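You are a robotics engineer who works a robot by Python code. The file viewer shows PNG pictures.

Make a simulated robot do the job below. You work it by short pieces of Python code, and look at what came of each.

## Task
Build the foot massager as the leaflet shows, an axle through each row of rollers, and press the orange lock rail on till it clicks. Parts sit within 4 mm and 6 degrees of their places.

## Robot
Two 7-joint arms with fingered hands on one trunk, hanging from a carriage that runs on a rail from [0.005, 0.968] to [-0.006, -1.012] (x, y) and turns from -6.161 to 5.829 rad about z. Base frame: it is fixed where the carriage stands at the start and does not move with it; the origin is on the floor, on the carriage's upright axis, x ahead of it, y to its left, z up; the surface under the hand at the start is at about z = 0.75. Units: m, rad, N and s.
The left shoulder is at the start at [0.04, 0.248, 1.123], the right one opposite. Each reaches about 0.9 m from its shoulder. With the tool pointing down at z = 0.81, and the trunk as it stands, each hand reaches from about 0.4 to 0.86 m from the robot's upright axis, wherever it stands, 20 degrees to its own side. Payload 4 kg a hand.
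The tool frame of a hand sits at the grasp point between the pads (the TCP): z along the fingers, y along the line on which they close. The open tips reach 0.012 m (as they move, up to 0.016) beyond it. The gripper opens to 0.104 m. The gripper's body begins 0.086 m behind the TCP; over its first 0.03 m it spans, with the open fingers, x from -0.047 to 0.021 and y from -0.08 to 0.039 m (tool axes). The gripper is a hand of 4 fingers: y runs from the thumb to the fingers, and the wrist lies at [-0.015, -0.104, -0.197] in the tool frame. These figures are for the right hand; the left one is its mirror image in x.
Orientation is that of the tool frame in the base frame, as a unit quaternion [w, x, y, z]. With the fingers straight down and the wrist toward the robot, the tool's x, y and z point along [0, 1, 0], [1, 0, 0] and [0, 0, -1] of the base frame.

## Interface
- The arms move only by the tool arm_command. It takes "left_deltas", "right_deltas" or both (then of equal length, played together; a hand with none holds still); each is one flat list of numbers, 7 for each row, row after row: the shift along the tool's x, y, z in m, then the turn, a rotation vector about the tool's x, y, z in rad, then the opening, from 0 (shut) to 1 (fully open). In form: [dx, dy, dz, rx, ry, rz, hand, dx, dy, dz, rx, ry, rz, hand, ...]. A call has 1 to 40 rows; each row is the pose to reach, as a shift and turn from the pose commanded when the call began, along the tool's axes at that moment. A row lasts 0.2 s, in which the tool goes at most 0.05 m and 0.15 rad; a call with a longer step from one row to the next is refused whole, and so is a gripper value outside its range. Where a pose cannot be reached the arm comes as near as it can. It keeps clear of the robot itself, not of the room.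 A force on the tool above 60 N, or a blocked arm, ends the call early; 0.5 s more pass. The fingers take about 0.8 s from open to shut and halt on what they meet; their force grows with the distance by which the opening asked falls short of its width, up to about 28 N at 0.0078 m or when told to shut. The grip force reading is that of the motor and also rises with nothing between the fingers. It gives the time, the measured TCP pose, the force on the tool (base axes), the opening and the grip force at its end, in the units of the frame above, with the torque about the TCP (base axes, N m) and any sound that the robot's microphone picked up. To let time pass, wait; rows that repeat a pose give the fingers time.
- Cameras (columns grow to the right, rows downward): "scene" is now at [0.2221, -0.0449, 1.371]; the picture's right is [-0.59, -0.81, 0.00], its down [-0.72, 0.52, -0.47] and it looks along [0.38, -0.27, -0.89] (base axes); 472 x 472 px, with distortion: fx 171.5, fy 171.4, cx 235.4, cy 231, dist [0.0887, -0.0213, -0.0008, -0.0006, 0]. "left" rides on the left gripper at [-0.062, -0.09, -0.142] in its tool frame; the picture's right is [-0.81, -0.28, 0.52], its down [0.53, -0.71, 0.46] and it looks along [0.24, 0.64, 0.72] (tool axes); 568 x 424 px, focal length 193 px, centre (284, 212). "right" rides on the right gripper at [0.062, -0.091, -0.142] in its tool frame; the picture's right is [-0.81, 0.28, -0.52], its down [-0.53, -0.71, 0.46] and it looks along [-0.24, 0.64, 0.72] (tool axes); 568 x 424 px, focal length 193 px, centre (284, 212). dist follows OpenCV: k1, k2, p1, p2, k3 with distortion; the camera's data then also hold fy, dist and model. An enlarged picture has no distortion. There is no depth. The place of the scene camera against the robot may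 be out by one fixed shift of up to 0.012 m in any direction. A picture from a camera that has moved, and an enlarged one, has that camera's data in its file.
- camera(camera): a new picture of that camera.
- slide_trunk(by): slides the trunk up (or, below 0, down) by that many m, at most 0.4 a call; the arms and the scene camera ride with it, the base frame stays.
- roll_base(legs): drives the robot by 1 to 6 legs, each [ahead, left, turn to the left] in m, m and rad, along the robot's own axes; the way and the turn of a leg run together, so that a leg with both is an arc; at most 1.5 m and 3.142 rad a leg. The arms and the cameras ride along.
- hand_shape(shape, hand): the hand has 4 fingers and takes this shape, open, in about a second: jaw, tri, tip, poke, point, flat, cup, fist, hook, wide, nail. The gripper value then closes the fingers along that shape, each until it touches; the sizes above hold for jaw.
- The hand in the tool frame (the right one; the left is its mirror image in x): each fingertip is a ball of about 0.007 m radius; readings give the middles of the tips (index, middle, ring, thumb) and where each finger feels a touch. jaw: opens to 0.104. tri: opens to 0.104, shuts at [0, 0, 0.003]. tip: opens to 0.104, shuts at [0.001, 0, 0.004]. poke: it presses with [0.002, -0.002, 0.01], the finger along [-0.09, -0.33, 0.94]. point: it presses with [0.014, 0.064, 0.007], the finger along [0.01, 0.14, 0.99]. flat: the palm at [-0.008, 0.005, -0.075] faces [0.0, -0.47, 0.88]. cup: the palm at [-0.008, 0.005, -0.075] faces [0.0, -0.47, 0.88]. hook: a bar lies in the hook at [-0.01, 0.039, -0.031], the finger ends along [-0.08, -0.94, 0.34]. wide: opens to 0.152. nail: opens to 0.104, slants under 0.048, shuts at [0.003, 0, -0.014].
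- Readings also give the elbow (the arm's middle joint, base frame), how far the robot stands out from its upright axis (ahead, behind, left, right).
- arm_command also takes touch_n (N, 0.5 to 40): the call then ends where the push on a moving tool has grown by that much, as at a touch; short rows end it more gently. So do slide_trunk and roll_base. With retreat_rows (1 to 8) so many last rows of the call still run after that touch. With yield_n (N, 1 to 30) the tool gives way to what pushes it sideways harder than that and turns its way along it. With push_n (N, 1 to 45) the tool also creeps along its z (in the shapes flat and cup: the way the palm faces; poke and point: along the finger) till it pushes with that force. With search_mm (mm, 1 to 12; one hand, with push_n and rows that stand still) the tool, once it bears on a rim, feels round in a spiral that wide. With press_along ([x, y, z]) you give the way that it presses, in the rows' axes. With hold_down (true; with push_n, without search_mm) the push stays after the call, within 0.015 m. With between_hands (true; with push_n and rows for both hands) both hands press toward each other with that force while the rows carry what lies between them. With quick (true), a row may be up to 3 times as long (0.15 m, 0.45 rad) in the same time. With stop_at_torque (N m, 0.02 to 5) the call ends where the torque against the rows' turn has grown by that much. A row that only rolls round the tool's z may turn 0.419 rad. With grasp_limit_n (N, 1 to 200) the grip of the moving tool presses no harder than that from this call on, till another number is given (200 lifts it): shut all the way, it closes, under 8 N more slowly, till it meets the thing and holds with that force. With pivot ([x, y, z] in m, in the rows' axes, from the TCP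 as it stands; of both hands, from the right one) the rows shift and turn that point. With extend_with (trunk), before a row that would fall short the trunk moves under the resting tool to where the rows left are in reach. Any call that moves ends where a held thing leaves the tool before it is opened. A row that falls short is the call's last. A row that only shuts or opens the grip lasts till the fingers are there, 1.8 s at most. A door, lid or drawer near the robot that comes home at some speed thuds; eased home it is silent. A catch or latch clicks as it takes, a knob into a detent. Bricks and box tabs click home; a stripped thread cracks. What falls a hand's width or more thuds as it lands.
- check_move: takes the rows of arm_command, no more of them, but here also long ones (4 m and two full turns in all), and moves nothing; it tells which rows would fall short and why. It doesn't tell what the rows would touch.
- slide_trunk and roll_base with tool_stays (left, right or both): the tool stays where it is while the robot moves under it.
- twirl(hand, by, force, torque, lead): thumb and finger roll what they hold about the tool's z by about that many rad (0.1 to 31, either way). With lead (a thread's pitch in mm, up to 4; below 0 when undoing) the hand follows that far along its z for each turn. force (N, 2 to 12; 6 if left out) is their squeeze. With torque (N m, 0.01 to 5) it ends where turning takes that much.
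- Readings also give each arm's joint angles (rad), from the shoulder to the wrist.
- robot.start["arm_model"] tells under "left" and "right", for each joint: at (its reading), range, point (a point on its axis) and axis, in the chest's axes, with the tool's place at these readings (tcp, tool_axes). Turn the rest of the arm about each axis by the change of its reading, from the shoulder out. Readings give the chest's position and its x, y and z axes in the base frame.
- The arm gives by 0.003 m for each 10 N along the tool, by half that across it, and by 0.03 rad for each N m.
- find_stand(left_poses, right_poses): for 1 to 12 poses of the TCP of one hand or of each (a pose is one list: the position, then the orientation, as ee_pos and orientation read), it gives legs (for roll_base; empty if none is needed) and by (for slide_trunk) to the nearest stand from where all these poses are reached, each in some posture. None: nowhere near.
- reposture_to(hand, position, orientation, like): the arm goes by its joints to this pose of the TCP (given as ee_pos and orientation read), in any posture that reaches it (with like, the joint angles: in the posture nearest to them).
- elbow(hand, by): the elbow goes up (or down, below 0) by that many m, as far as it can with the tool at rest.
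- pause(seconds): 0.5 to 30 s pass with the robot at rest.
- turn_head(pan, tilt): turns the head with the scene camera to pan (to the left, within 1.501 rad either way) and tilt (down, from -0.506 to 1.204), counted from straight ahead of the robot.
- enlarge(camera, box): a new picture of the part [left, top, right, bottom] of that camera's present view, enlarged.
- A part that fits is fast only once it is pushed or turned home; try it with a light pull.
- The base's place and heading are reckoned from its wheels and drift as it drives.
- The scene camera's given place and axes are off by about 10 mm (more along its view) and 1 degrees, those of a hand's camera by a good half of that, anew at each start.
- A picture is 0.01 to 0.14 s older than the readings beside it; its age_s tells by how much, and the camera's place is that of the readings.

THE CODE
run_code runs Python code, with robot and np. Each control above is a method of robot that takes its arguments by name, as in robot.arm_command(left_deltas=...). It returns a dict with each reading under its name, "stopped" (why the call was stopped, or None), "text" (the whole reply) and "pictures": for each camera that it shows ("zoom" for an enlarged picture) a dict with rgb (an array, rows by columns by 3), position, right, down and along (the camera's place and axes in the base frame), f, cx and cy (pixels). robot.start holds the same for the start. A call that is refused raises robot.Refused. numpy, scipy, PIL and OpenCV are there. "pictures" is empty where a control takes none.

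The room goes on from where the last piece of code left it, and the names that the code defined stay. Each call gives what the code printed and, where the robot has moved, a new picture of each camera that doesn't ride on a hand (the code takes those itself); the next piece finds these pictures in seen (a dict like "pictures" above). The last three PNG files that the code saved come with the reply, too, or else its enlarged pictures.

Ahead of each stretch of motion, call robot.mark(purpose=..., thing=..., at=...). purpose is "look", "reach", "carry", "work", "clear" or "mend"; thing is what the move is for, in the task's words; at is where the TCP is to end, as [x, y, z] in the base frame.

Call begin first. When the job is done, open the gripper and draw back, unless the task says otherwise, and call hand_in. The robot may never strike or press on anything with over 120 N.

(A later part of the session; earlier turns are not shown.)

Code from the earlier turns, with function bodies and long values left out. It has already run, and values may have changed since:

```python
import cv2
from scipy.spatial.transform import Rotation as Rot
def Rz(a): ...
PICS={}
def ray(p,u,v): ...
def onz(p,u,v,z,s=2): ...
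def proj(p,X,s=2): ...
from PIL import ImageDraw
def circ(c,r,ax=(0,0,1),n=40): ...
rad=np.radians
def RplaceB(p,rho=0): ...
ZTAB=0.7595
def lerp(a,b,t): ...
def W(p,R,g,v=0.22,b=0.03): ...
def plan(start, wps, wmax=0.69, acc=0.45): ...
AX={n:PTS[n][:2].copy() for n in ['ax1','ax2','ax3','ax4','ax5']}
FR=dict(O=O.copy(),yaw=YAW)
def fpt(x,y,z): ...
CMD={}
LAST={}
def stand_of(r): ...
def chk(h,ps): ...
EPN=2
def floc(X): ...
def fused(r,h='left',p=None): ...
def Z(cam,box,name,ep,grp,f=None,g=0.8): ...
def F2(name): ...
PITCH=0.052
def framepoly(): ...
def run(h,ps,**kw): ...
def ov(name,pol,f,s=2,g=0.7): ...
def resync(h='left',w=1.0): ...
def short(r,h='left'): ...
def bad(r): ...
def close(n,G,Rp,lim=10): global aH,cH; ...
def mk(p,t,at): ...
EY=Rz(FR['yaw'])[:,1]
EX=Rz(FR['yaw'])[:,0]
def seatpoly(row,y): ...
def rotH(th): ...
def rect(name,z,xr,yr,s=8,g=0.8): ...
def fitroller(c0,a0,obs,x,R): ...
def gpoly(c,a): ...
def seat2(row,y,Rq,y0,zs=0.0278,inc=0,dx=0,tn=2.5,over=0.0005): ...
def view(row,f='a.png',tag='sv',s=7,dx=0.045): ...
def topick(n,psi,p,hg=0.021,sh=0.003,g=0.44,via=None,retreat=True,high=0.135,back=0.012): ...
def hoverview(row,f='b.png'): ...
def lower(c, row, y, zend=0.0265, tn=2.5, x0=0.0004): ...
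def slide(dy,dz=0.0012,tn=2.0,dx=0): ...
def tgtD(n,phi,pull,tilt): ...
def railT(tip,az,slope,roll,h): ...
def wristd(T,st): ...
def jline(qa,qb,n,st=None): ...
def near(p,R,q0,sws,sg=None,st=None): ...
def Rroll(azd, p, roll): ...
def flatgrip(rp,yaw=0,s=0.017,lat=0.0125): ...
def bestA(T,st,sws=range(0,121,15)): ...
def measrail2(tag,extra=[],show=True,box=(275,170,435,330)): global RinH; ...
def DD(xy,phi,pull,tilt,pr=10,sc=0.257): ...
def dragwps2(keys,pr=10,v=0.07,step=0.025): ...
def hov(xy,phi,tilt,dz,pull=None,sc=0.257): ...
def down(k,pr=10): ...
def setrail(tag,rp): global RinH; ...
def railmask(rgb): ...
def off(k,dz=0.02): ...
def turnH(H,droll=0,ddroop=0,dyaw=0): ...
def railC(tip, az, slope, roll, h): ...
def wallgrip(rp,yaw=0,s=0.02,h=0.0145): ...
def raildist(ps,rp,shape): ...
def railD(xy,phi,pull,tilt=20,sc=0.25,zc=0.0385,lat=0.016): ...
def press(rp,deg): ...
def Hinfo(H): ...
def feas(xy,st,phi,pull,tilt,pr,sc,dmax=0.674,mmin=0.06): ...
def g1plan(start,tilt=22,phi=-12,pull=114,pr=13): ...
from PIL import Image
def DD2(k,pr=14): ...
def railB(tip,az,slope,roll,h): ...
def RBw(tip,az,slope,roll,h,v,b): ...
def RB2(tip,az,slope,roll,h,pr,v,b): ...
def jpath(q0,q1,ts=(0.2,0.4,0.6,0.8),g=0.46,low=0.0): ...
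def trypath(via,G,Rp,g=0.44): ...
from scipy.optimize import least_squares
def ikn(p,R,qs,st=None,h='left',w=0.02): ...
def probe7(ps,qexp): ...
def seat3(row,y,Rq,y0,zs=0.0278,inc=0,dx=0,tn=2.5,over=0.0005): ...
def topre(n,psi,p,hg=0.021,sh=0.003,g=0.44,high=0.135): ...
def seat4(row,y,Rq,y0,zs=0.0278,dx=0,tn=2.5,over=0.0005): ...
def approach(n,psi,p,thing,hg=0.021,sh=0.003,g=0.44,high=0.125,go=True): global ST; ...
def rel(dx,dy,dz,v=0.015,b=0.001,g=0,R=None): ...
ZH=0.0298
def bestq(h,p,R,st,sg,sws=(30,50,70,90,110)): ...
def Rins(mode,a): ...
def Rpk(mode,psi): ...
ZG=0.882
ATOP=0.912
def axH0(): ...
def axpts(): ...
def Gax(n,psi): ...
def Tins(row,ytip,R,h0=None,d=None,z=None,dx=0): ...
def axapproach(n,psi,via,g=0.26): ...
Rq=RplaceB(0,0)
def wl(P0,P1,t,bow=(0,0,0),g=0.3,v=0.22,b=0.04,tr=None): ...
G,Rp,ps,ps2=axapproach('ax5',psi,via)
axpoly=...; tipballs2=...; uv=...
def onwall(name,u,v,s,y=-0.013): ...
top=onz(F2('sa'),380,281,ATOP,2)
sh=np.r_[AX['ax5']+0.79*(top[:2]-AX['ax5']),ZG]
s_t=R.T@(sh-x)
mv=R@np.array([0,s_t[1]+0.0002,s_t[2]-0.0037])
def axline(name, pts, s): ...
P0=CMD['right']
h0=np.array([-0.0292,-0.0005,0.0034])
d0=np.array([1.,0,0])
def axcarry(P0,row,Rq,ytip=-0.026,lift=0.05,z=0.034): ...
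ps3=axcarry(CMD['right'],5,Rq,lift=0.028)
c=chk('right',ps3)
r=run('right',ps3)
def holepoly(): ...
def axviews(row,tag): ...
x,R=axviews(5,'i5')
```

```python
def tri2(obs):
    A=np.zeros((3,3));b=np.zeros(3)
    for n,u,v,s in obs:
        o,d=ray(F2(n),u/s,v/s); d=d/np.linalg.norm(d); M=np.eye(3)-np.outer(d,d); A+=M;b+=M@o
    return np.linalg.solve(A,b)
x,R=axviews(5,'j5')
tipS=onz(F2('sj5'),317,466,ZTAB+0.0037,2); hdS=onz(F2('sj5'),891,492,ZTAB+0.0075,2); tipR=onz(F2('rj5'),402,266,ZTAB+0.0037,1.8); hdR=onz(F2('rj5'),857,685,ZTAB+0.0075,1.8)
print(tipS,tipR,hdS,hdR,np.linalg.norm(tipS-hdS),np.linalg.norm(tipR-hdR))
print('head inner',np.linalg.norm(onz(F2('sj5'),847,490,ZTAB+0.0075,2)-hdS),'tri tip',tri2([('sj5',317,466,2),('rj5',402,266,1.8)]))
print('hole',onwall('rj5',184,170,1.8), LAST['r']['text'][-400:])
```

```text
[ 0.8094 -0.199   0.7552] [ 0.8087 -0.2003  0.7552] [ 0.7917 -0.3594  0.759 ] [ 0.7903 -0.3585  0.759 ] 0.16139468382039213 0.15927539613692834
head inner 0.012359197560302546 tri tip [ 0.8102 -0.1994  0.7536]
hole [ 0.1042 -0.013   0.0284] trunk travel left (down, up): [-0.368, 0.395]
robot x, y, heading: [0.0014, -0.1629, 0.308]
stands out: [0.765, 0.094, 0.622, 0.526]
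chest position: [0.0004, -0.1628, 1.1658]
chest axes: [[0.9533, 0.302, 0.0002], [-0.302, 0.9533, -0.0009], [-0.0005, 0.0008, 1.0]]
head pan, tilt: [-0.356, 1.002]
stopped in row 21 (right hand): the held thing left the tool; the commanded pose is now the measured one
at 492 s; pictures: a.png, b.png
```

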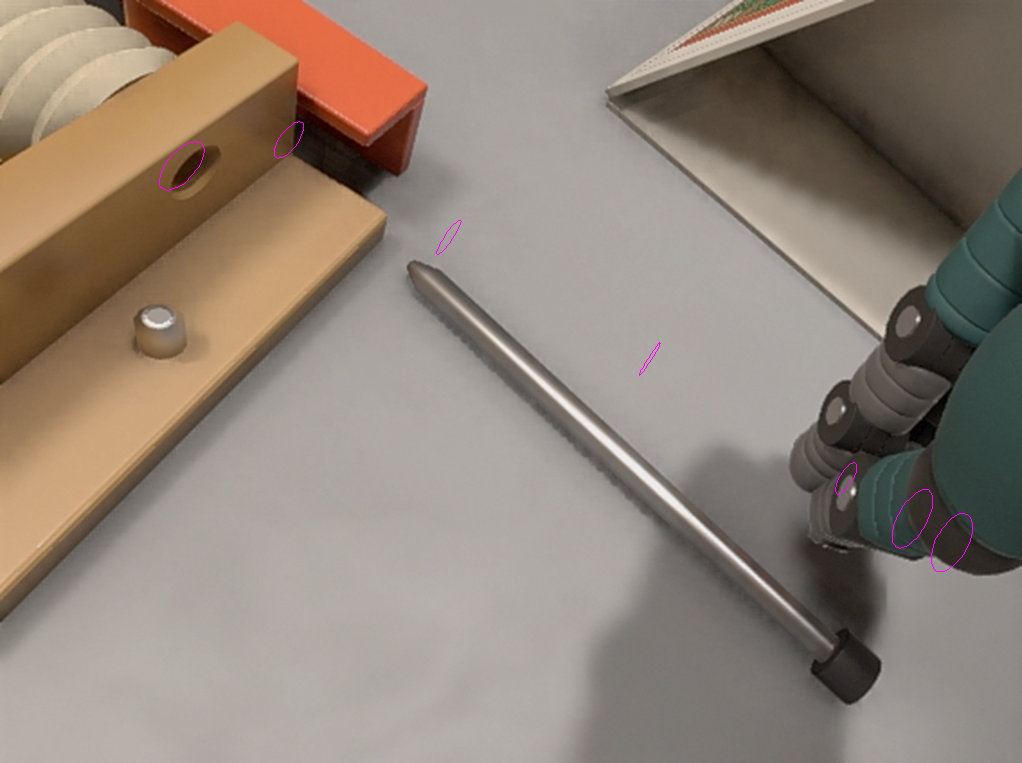

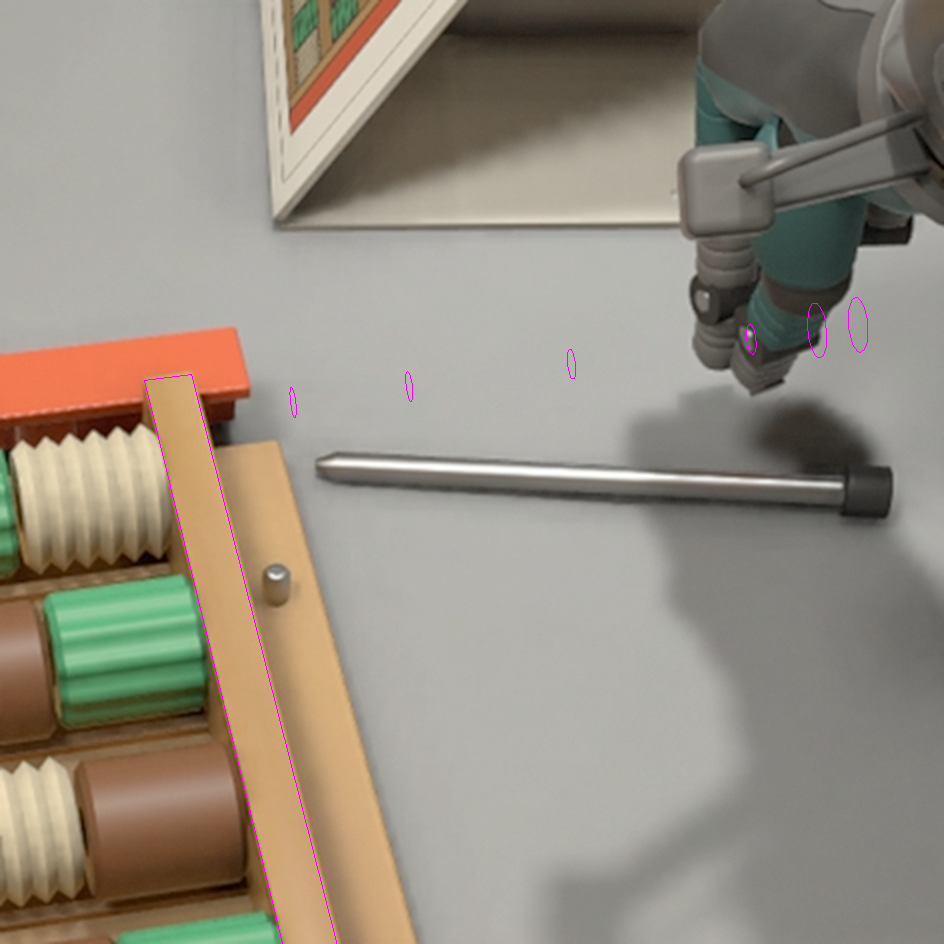

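```python
tipR=onz(F2('rj5'),410,267,ZTAB+0.0037,1.8); hdR=onz(F2('rj5'),865,686,ZTAB+0.0075,1.8); print(tipR,hdR,onwall('rj5',195,171,1.8))
AL=0.159; HH=0.012; tp=0.5*(tipS+tipR); hd=0.5*(hdS+hdR); ua=(tp-hd)/np.linalg.norm(tp-hd); azA=np.degrees(np.arctan2(ua[1],ua[0])); print(azA)
SG=0.073; gp=hd+ua*SG; Rn=Rz(rad(azA-90))@Rz(-FR['yaw'])@RplaceB(0,0); print(gp,Rn)
mk('mend','fallen axle, picked up again',gp)
r=robot.hand_shape(shape='nail',hand='right'); LAST['r']=r; x,R,_=fused(r,'right',robot.camera(camera='right')['pictures']['right']); CMD['right']=(x,R,1.0); print(r['right_fingertips'])
T=np.r_[gp[:2],ZTAB+0.024]-Rn@np.array([0.002,0,0])
ps=plan(CMD['right'],[W(0.4*x+0.6*T+[0,0,0.008],Rn,0.3,0.06,0.01),W(T,Rn,0.18,0.05)]); c=chk('right',ps); assert c.startswith('every'),c
r=run('right',ps); short(r,'right'); print(r['right_fingertips'])
Z('right',[200,200,320,320],'rn',EPN,'rn'); ov('rn',axpoly(hd,ua)+tipballs2('rn'),'a.png',1.5,g=0.6)
uv=proj(robot.camera(camera='scene')['pictures']['scene'],gp+[0,0,0.015],1)[0]; Z('scene',[uv[0]-14,uv[1]-14,uv[0]+14,uv[1]+14],'sn',EPN,'sn'); ov('sn',axpoly(hd,ua)+tipballs2('sn'),'b.png',2,g=0.6)
```

```text
[ 0.8099 -0.2017  0.7552] [ 0.7915 -0.3607  0.759 ] [ 0.107  -0.013   0.0256]
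83.54679204564628
[ 0.7998 -0.2876  0.7573] [[ 0.1124  0.9937  0.    ]
 [ 0.9937 -0.1124  0.    ]
 [ 0.      0.     -1.    ]]
[[0.001, 0.0548, 0.0035], [-0.0097, -0.006, -0.0452], [-0.0248, -0.0064, -0.0562], [-0.0006, -0.0577, 0.0015]]
  off: pos [ 0.4 -1.7  0.2] rot [ 0.24 -0.09  0.13]
  t 495.6 stop None F [0.7, -0.2, -0.5] w 0.0283 gf 0.0 q [1.014, 0.632, -1.098, 1.026, 0.63, -0.991, 0.916] elb [0.3967, -0.4751, 1.031] []
[[0.0026, 0.0189, -0.0136], [-0.0093, -0.0039, -0.0476], [-0.0257, -0.0059, -0.0559], [0.0011, -0.0228, -0.0152]]
at 496 s; pictures: scene, a.png, b.png
```

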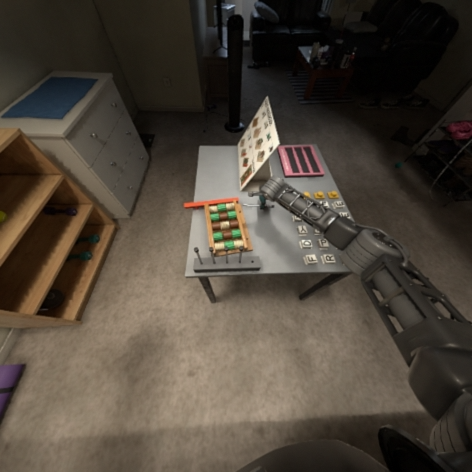

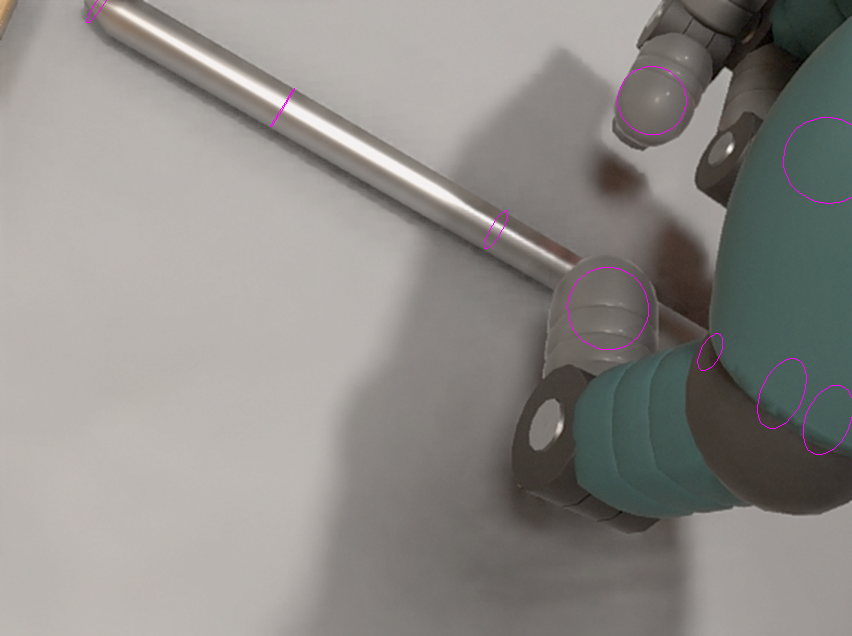

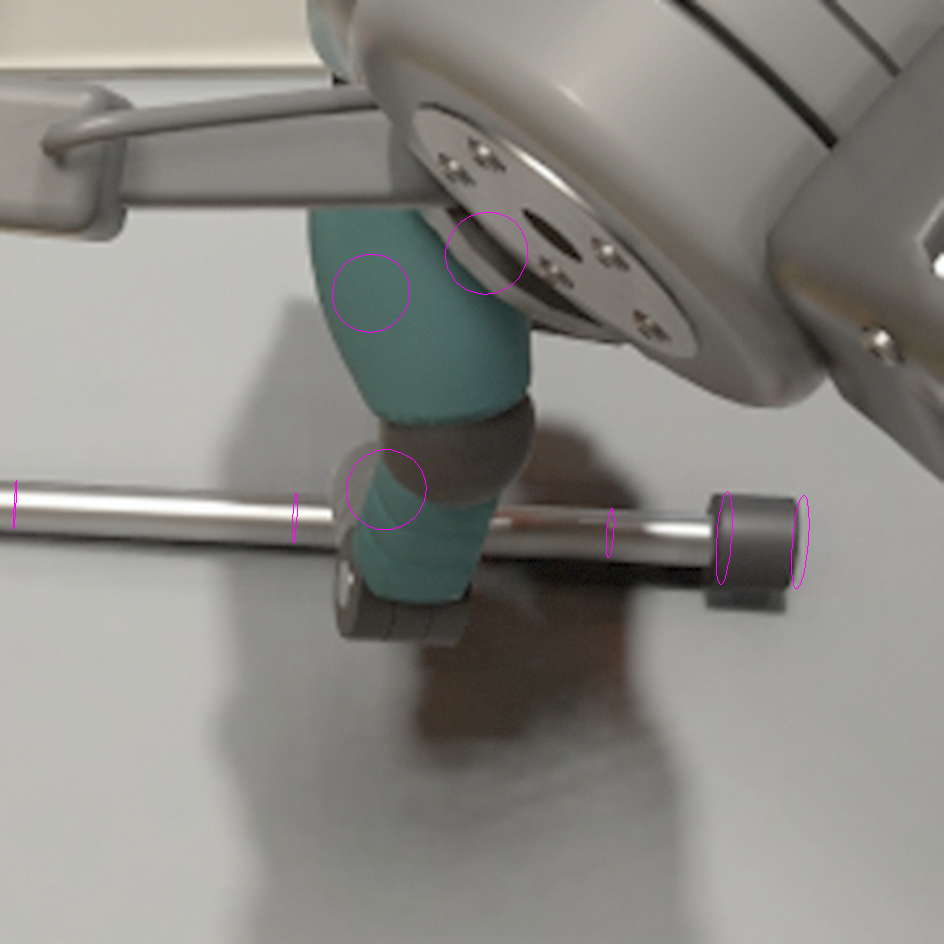

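```python
x=fused(r,'right',robot.camera(camera='right')['pictures']['right'])[0]; dcor=(CMD['right'][0]-x)*0.8; print(dcor)
T=np.r_[gp[:2]+0.001*ua[:2],ZTAB-0.001]-Rn@np.array([0.0025,-0.0014,0])+dcor
ps=plan(CMD['right'],[W(T+[0,0,0.008],Rn,0.13,0.04,0.002),W(T,Rn,0.13,0.02)],acc=0.2); r=run('right',ps,touch_n=3); short(r,'right'); print(r['right_ee_pos'][2]-ZTAB)
r=robot.arm_command(right_deltas=[0,0,0,0,0,0,0.13]*5,push_n=3); LAST['r']=r; short(r,'right'); print(r['right_ee_pos'][2]-ZTAB,r['text'].split('\n')[-2:])
r=robot.arm_command(right_deltas=[0,0,0,0,0,0,0.0],push_n=3,grasp_limit_n=5); LAST['r']=r; short(r,'right'); print(r['right_ee_pos'][2]-ZTAB,r['right_fingertips'],r['text'].split('\n')[-2:])
x,R,_=fused(r,'right',robot.camera(camera='right')['pictures']['right']); CMD['right']=(x,Rn,0.0)
Z('right',[220,210,310,300],'rn',EPN,'rn'); ov('rn',axpoly(hd,ua)+tipballs2('rn'),'a.png',1.5,g=0.6)
```

```text
[0.     0.0008 0.    ]
  off: pos [-0.5  0.4 -0.2] rot [ 0.24 -0.09  0.13]
  t 497.3 stop None F [0.0, 0.0, 0.4] w 0.0134 gf 0.1 q [0.993, 0.59, -1.101, 0.953, 0.611, -0.937, 0.916] elb [0.3966, -0.4621, 1.0204] []
-0.0010000000000000009
  t 498.6 stop None F [-0.8, 0.2, -1.0] w 0.0131 gf 0.1 q [0.988, 0.579, -1.101, 0.934, 0.607, -0.923, 0.915] elb [0.395, -0.4595, 1.0212] []
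-0.00649999999999995 ['chest axes: [[0.9533, 0.3021, 0.0], [-0.3021, 0.9533, 0.0], [0.0, 0.0, 1.0]]', 'head pan, tilt: [-0.356, 1.002]']
  t 500.2 stop None F [-0.7, 0.0, 3.9] w 0.0049 gf 5.0 q [0.986, 0.578, -1.101, 0.932, 0.604, -0.918, 0.916] elb [0.3935, -0.4589, 1.0179] ['right_touch: [[0.0054, 0.0055, -0.011], -, -, [0.0028, -0.0061, -0.0146]]']
-0.008499999999999952 [[0.0042, 0.0073, -0.0153], [-0.0078, -0.0037, -0.0549], [-0.0252, -0.0069, -0.0629], [0.0036, -0.0113, -0.0169]] ['chest axes: [[0.9533, 0.3021, 0.0003], [-0.3021, 0.9533, -0.0002], [-0.0003, 0.0001, 1.0]]', 'head pan, tilt: [-0.356, 1.002]']
at 500 s; pictures: scene, a.png
```

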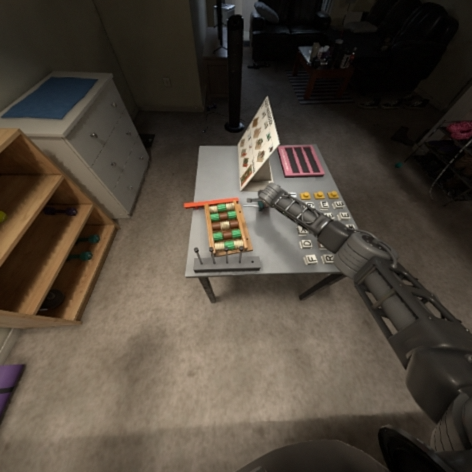

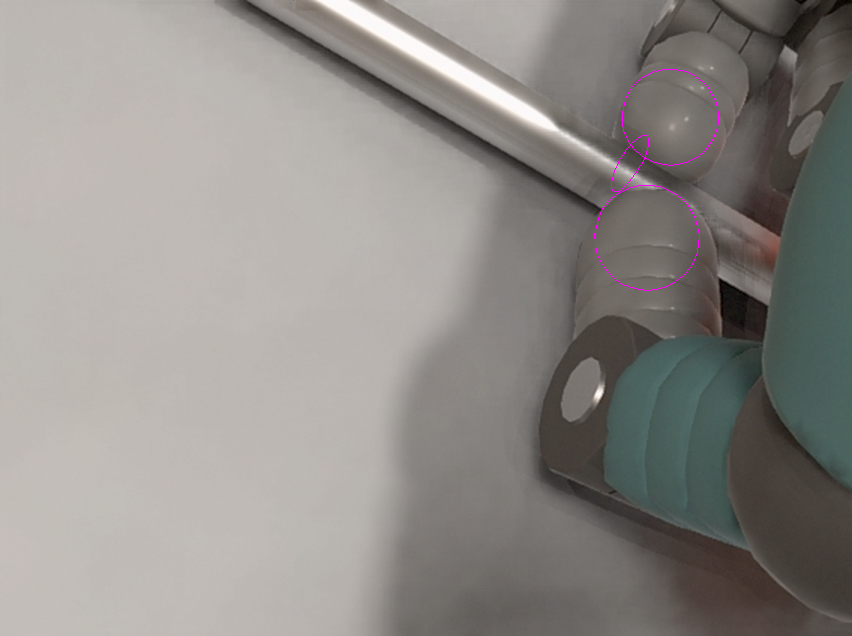

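```python
d0=Rn.T@ua; h0=Rn.T@(hd+0.0012*ua-x); print(h0,d0)
h0[1]=-0.002; d0[1]=0; d0/=np.linalg.norm(d0)
def Ralign(d,rho=0):
    R0_=RplaceB(0,rho); a=R0_@d; ax=np.cross(a,EY); return Rot.from_rotvec(ax/np.linalg.norm(ax)*np.arcsin(np.linalg.norm(ax))).as_matrix()@R0_ if np.linalg.norm(ax)>1e-9 else R0_
Rq=Ralign(d0); T=Tins(5,-0.026,Rq,h0,d0,z=0.031); P0=CMD['right']
ps=plan(P0,[W(P0[0]+[0,0,0.022],Rn,0,0.04,0.005),W(T,Rq,0,0.07)],acc=0.25); c=chk('right',ps); print(len(ps),c.split('\n')[0]); assert c.startswith('every')
mk('carry','axle, into row 5',Tins(5,0.05,Rq,h0,d0)); r=run('right',ps); short(r,'right'); print(r['right_fingertips']); x,R=axviews(5,'k5')
```

```text
[-0.0718 -0.0015 -0.0164] [0.9997 0.     0.0236]
9 every row is in reach
  off: pos [-0.6 -1.3 -2.3] rot [ 0.18  0.16 -0.03]
  t 502.6 stop None F [0.0, -0.3, -1.0] w 0.0042 gf 4.7 q [0.993, 0.62, -1.07, 0.991, 0.785, -0.855, 0.6] elb [0.3924, -0.4711, 1.0236] ['right_touch: [[0.003, 0.0027, -0.0131], -, -, [0.003, -0.0044, -0.014]]']
[[0.0043, 0.007, -0.0141], [-0.0084, -0.0026, -0.057], [-0.0255, -0.0052, -0.0645], [0.0035, -0.0108, -0.0159]]
at 503 s; pictures: scene, a.png, b.png
```

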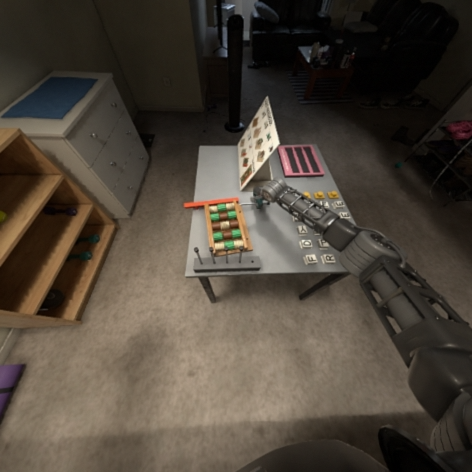

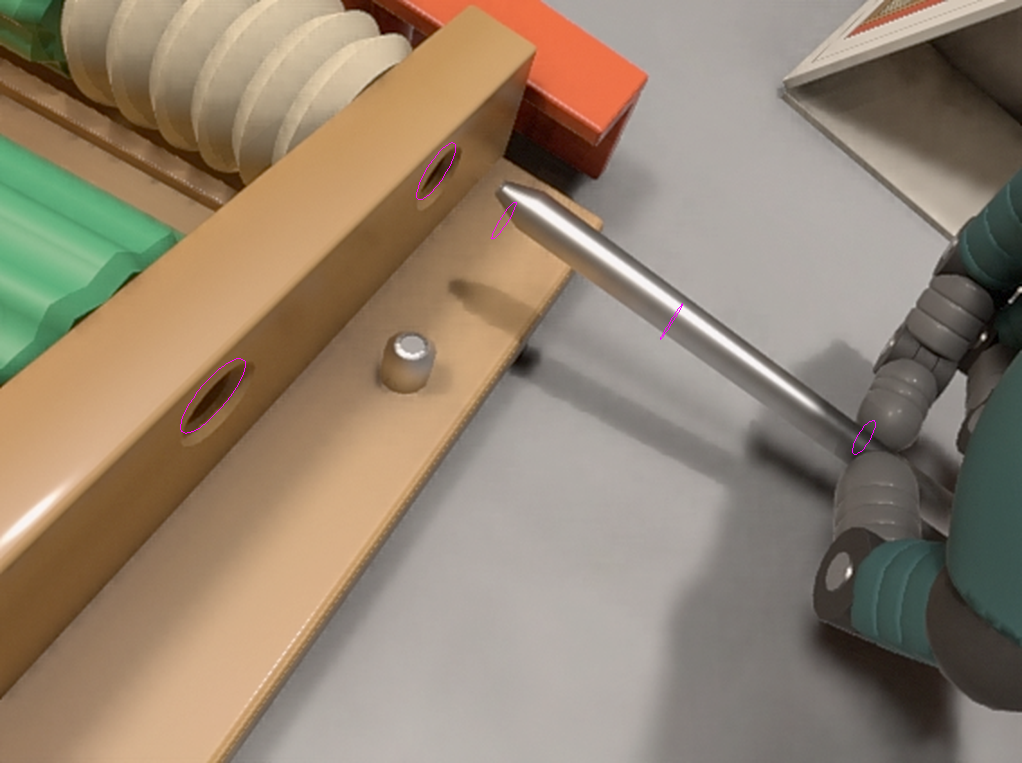

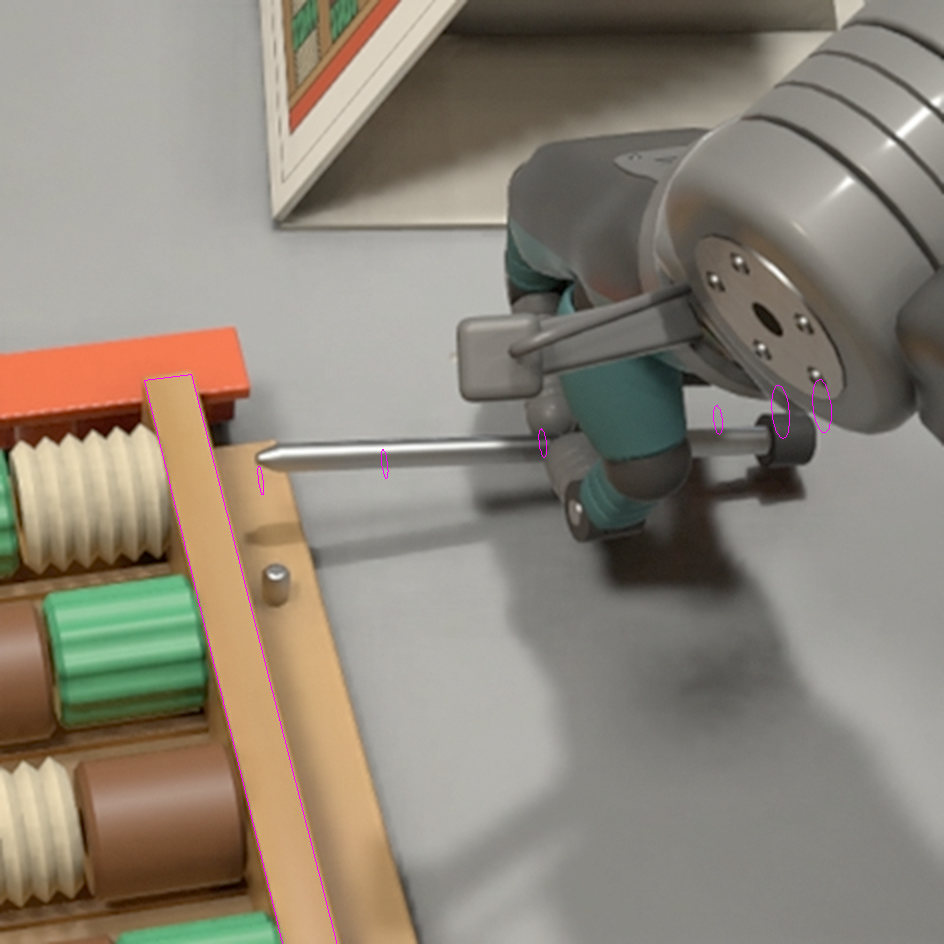

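```python
tipW=tri2([('sk5',257,458,2),('rk5',501,189,1.8)]); pinW=x+R@np.array([0.003,-0.0012,-0.0135]); print('tip',floc(tipW),'pinch',floc(pinW),np.linalg.norm(tipW-pinW))
print('hole',onwall('rk5',439,175,1.8),onwall('rk5',216,401,1.8),'dowel top',floc(tri2([('sk5',276,574,2),('rk5',410,345,1.8)])))
def fitax(obs,pin,a0=None,sg=0.074):
    # axle through the pinch point; unknown direction, grip distance and a small offset
    def un(v): a=EY+EX*v[0]+np.array([0,0,v[1]]); a/=np.linalg.norm(a); return pin+EX*v[3]+np.array([0,0,v[4]])-a*v[2],a
    def res(v):
        h,a=un(v); o=[]
        for n,s_,u,w,sc in obs:
            p=F2(n); X=h+a*s_; o+=list((proj(p,X,1)[0]-np.array([u,w])/sc)/p['f']*np.linalg.norm(X-p['position'])/0.0004)
        return np.r_[o,(v[2]-sg)/0.004,v[3]/0.001,v[4]/0.001]
    s=least_squares(res,[0,0,sg,0,0],x_scale=0.01); J=s.jac; sd=np.sqrt(np.diag(np.linalg.inv(J.T@J)))
    print('yaw %.1f pitch %.1f sg %.4f off'%(np.degrees(-s.x[0]),np.degrees(s.x[1]),s.x[2]),np.round(s.x[3:]*1000,1),'sd',np.round(np.degrees(sd[:2]),1),'res',np.round(res(s.x)[:-3]*0.4,1)); h,a=un(s.x); print('tip',floc(h+a*AL)); return h,a
hW,aW=fitax([('sk5',AL,257,458,2),('rk5',AL,501,189,1.8),('sk5',0,812,439,2)],pinW)
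h0=R.T@(hW-x); d0=R.T@aW
x,R=axviews(5,'l5')
```

```text
tip [ 0.1015 -0.0249  0.0393] pinch [ 0.1038 -0.1108  0.0275] 0.0867266666457967
hole [ 0.1051 -0.013   0.028 ] [ 0.0522 -0.013   0.0279] dowel top [ 0.0776 -0.026   0.0201]
yaw -1.1 pitch 6.6 sg 0.0726 off [-2.7  0.3] sd [0.4 0.5] res [-0.1  0.8  0.9 -0.4 -0.4 -0.1]
tip [ 0.1028 -0.025   0.0377]
at 503 s; pictures: a.png, b.png
```

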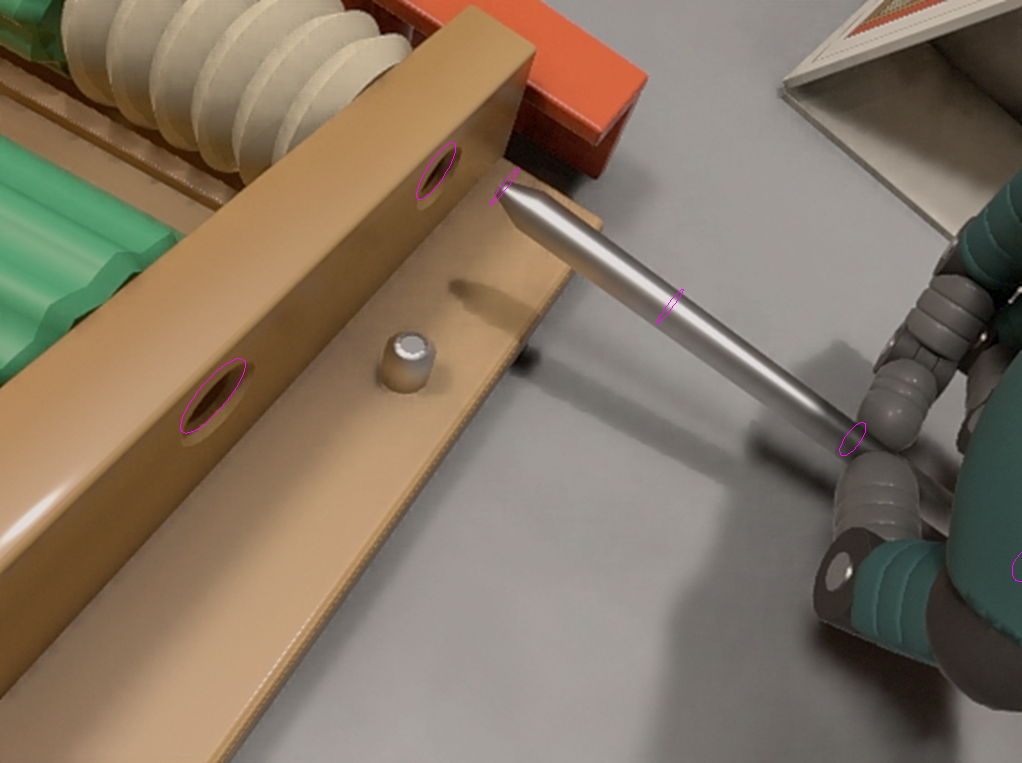

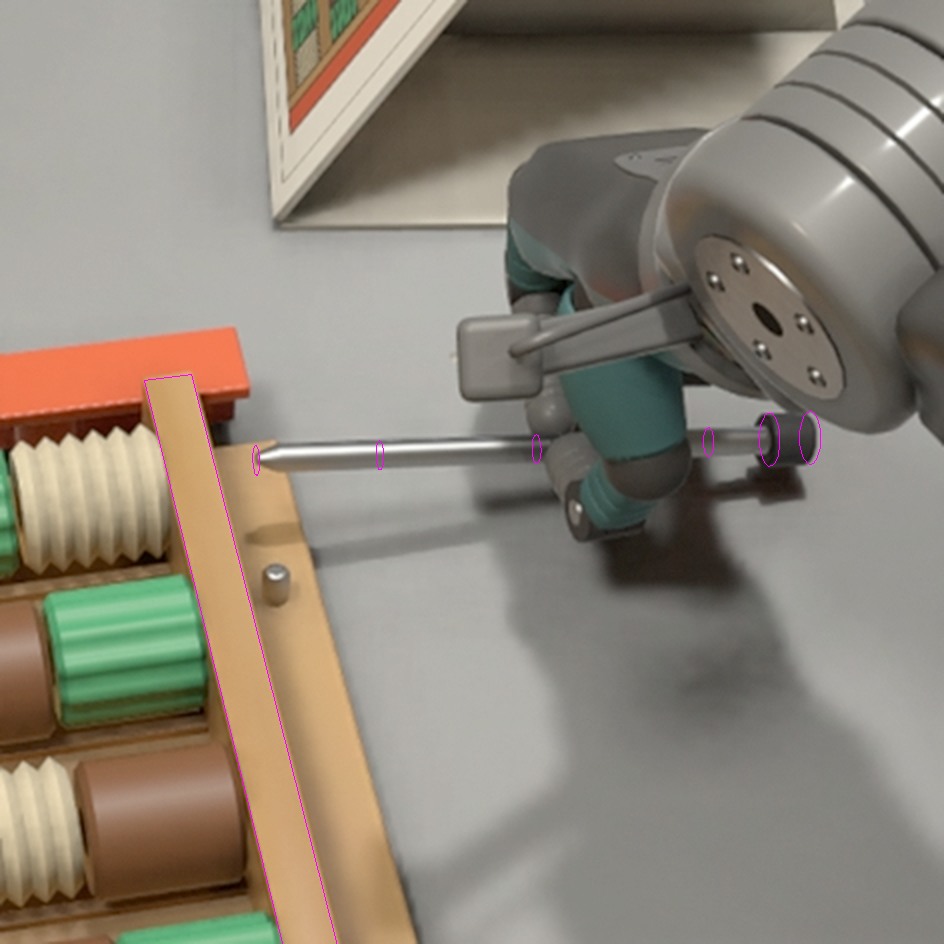

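```python
def rectwall(name,xr,zr=(0,0.05),s=8,y=-0.013,g=0.6):
    q=F2(name); xs=np.arange(xr[0],xr[1],0.001/s); zs=np.arange(zr[1],zr[0],-0.001/s); Zs,Xs=np.meshgrid(zs,xs,indexing='ij')
    P=np.stack([Xs.ravel(),np.full(Xs.size,y),Zs.ravel()],1)@Rz(FR['yaw']).T+[FR['O'][0],FR['O'][1],ZTAB]
    uv=(proj(q,P,1)-0.5).reshape(Xs.shape+(2,)).astype(np.float32); im=cv2.remap(q['rgb'],uv[...,0],uv[...,1],cv2.INTER_CUBIC)
    im=Image.fromarray((np.clip(im/255.,0,1)**g*255).astype(np.uint8)); d=ImageDraw.Draw(im)
    for z in np.arange(0,0.051,0.005): v=(zr[1]-z)*1000*s; d.line([0,v,14,v],fill=(255,0,255)); d.text((16,v-5),'%d'%round(z*1000),fill=(255,0,255))
    for xx in np.arange(np.ceil(xr[0]*100)/100,xr[1],0.01): u=(xx-xr[0])*1000*s; d.line([u,0,u,10],fill=(255,0,255)); d.text((u+2,10),'%d'%round(xx*1000),fill=(255,0,255))
    return im
A=rectwall('rh',(-0.14,0.0)); B=rectwall('rl5',(0.0,0.14)); C=Image.new('RGB',(A.width,A.height*2)); C.paste(A,(0,0)); C.paste(B,(0,A.height)); C.save('a.png')
```

```text
at 503 s; pictures: a.png
```

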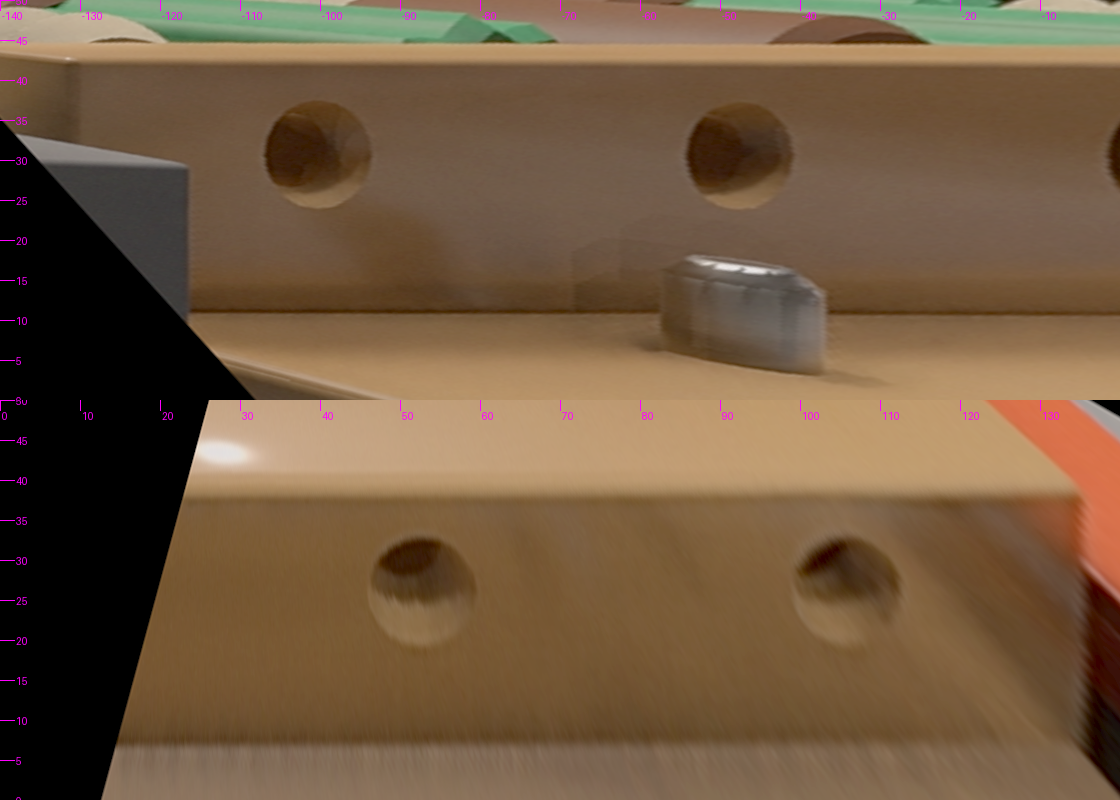

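```python
YW=-0.0144; ZH=0.030
def relR(P0,dx,dy,dz,v=0.025,b=0.002,g=0,R=None): return W(P0[0]+EX*dx+EY*dy+np.array([0,0,dz]),P0[1] if R is None else R,g,v,b)
def feed(row,tipf,pinf,yend=-0.029,tn=3.0):
    # tipf, pinf: measured tip and pinch in frame axes
    P0=CMD['right']; hx=(row-3)*PITCH+0.0002; tipf=np.array(tipf); pinf=np.array(pinf)
    d1=np.array([hx-tipf[0],YW-0.003-tipf[1],ZH-tipf[2]]); lev=np.array([hx-pinf[0],0,ZH-0.0003-pinf[2]]); sl=(tipf-pinf)/(tipf-pinf)[1]
    d2=d1+sl*0.009; d3=0.5*(d2+lev); d3[1]=d2[1]+0.007; d4=lev.copy(); d4[1]=d2[1]+0.015; d5=lev.copy(); d5[1]=yend-pinf[1]
    ps=plan(P0,[relR(P0,d1[0],d1[1]-0.002,d1[2],0.025,0.001)]+[relR(P0,*d) for d in (d2,d3,d4,d5)],acc=0.2); c=chk('right',ps); assert c.startswith('every'),c
    r=run('right',ps,touch_n=tn); short(r,'right'); x,R,_=fused(r,'right'); print('moved',np.round(floc(x)-floc(P0[0]),4),'of',np.round(d5,4),len(ps)); return r
resync('right')
mk('work','axle, pushed through row 5',fpt(0.104,-0.032,0.016))
r=feed(5,[0.1020,-0.025,0.0385],[0.1015,-0.1108,0.0278])
h0=np.array([0.0035-0.0726,-0.003,-0.0138]); d0=Rq.T@EY; x,R=axviews(5,'m5')
```

```text
off: pos [  2.1 -12.2  -0.3] rot [ 0.26  0.08 -0.03]
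  t 506.6 stop stopped in row 17 (right hand): the force on the tool changed by as much as was asked; the commanded pose now lies on the row's line, as far along as the tool got F [-0.3, 0.0, 0.3] w 0.0027 gf 4.5 q [1.019, 0.485, -1.075, 0.942, 0.688, -0.901, 0.689] elb [0.401, -0.4285, 1.021] ['right_touch: [[0.0011, 0.0009, -0.0112], -, -, [0.0022, -0.0051, -0.0128]]']
moved [0.0031 0.0694 0.0016] of [0.0027 0.0818 0.0019] 18
at 507 s; pictures: scene, a.png, b.png
```

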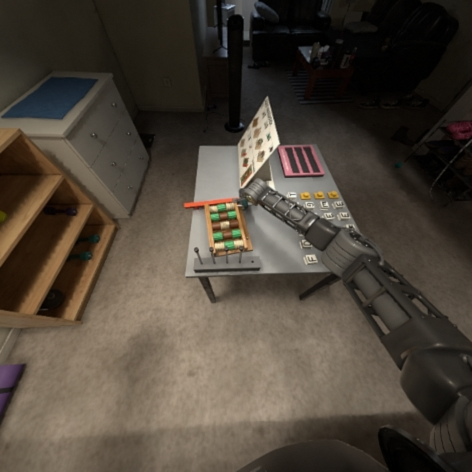

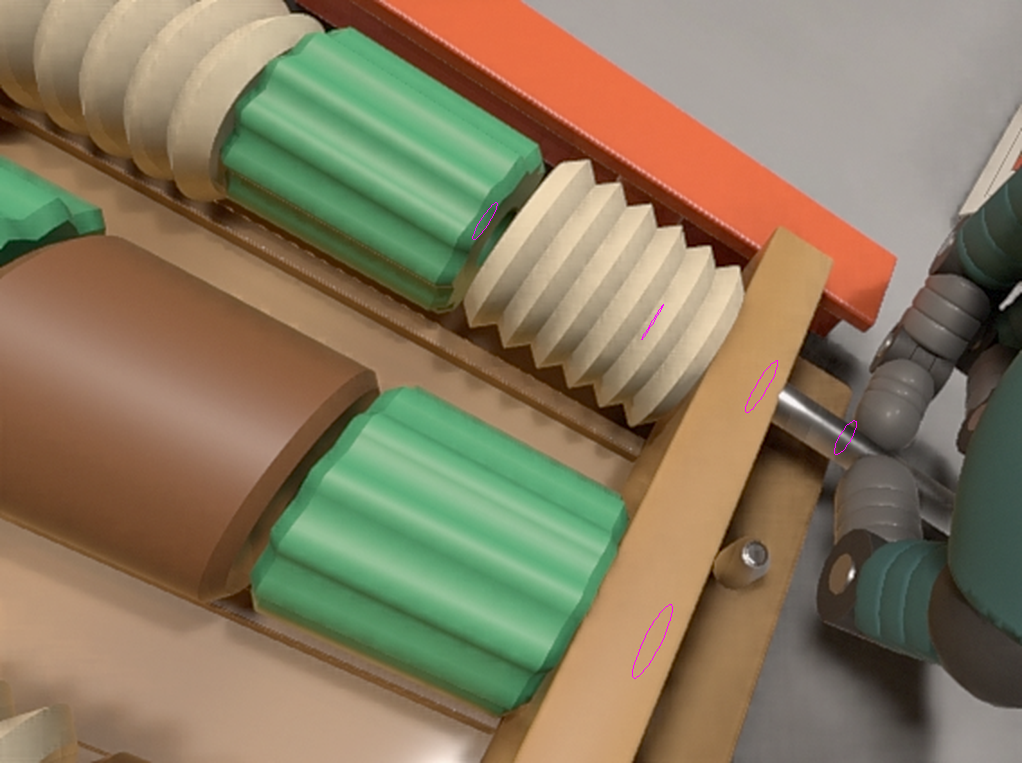

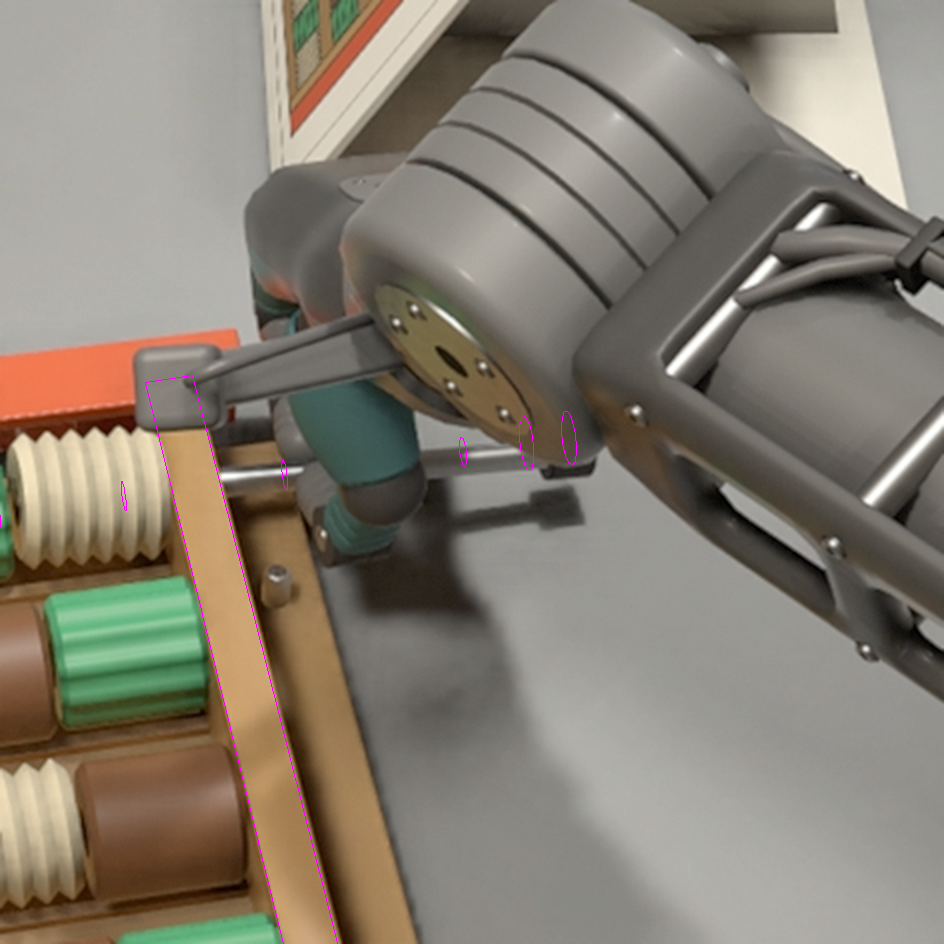

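```python
Z('right',[240,205,310,275],'rm',EPN,'rm','a.png',0.6)
uv=proj(robot.camera(camera='scene')['pictures']['scene'],fpt(0.104,-0.07,0.025),1)[0]; Z('scene',[uv[0]-15,uv[1]-15,uv[0]+15,uv[1]+15],'sm',EPN,'sm','b.png',0.6)
print(LAST['r']['right_fingertips'])
```

```text
[[0.0043, 0.007, -0.0141], [-0.0084, -0.0026, -0.057], [-0.0255, -0.0052, -0.0645], [0.0021, -0.0108, -0.0147]]
at 507 s; pictures: a.png, b.png
```

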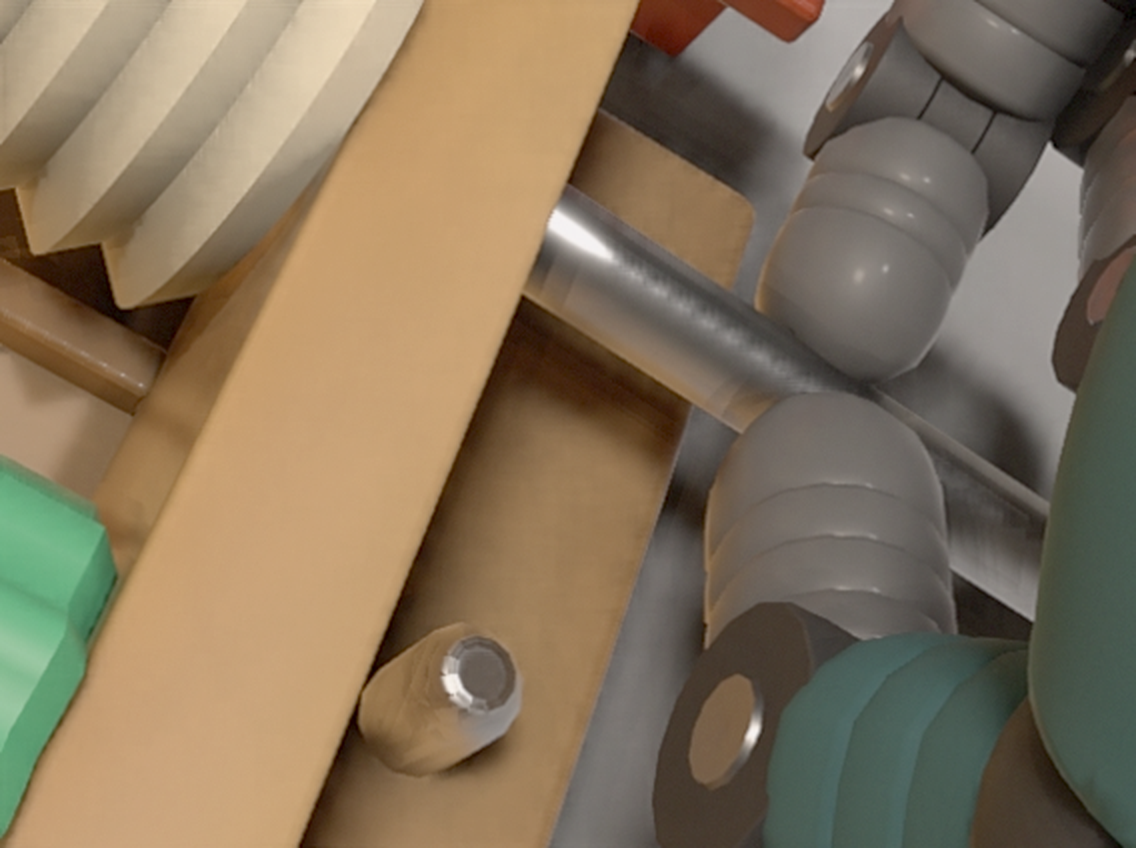

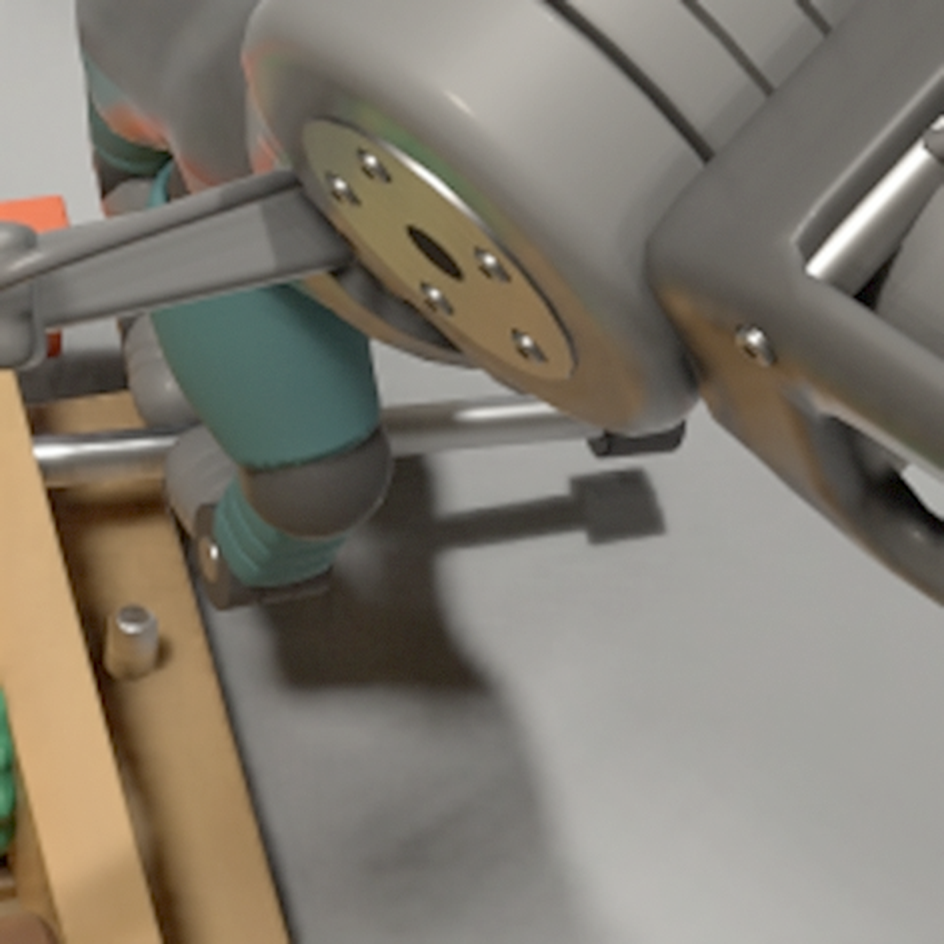

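```python
def fitline(row,lines,pts):
    hx=(row-3)*PITCH
    def un(v): a=EY+EX*v[0]+np.array([0,0,v[1]]); a/=np.linalg.norm(a); return fpt(hx+v[3],-0.007,ZH+v[4])-a*v[2],a
    def res(v):
        h,a=un(v); o=[]
        for n,u,w,sc in lines:
            oo,d=ray(F2(n),u/sc,w/sc); nn=np.cross(d,a); o.append((oo-h)@nn/np.linalg.norm(nn)/0.0005)
        for n,s_,u,w,sc in pts:
            p=F2(n); X=h+a*s_; o+=list((proj(p,X,1)[0]-np.array([u,w])/sc)/p['f']*np.linalg.norm(X-p['position'])/0.0007)
        return np.r_[o,v[0]/0.04,(v[1]-0.03)/0.06,(v[2]-0.1)/0.05,v[3]/0.0008,v[4]/0.0008]
    s=least_squares(res,[0,0.03,0.1,0,0],x_scale=0.01); J=s.jac; sd=np.sqrt(np.diag(np.linalg.inv(J.T@J))); h,a=un(s.x)
    print('yaw %.1f pitch %.1f'%(np.degrees(-s.x[0]),np.degrees(s.x[1])),'sd',np.round(np.degrees(sd[:2]),1),'off',np.round(s.x[3:]*1000,1),'res',np.round(res(s.x)[:-5],1),'head end',floc(h),'tip',floc(h+a*AL)); return h,a
hW,aW=fitline(5,[('sm',45,461,2),('sm',520,422,2),('rm',546,238,2),('rm',1040,560,2)],[('sm',0,682,405,2)])
x,R,_=fused(LAST['r'],'right',robot.camera(camera='right')['pictures']['right']); print('tips mid',floc(x+R@np.array([0.0032,-0.0019,-0.0146])),'cmd-actual',np.round(floc(CMD['right'][0])-floc(x),4))
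ov('sm',axpoly(hW,aW)+framepoly(),'b.png',2); ov('rm',axpoly(hW,aW)+framepoly()+tipballs2('rm'),'a.png',2)
```

```text
yaw -1.2 pitch 2.3 sd [1.7 2.1] off [-0.   0.1] res [ 1.2 -0.1 -0.7 -0.7  0.   0.4] head end [ 0.1017 -0.1199  0.0255] tip [0.1049 0.0389 0.032 ]
tips mid [ 0.1061 -0.0412  0.0308] cmd-actual [-0.0003 -0.0001  0.0001]
at 507 s; pictures: b.png, a.png
```

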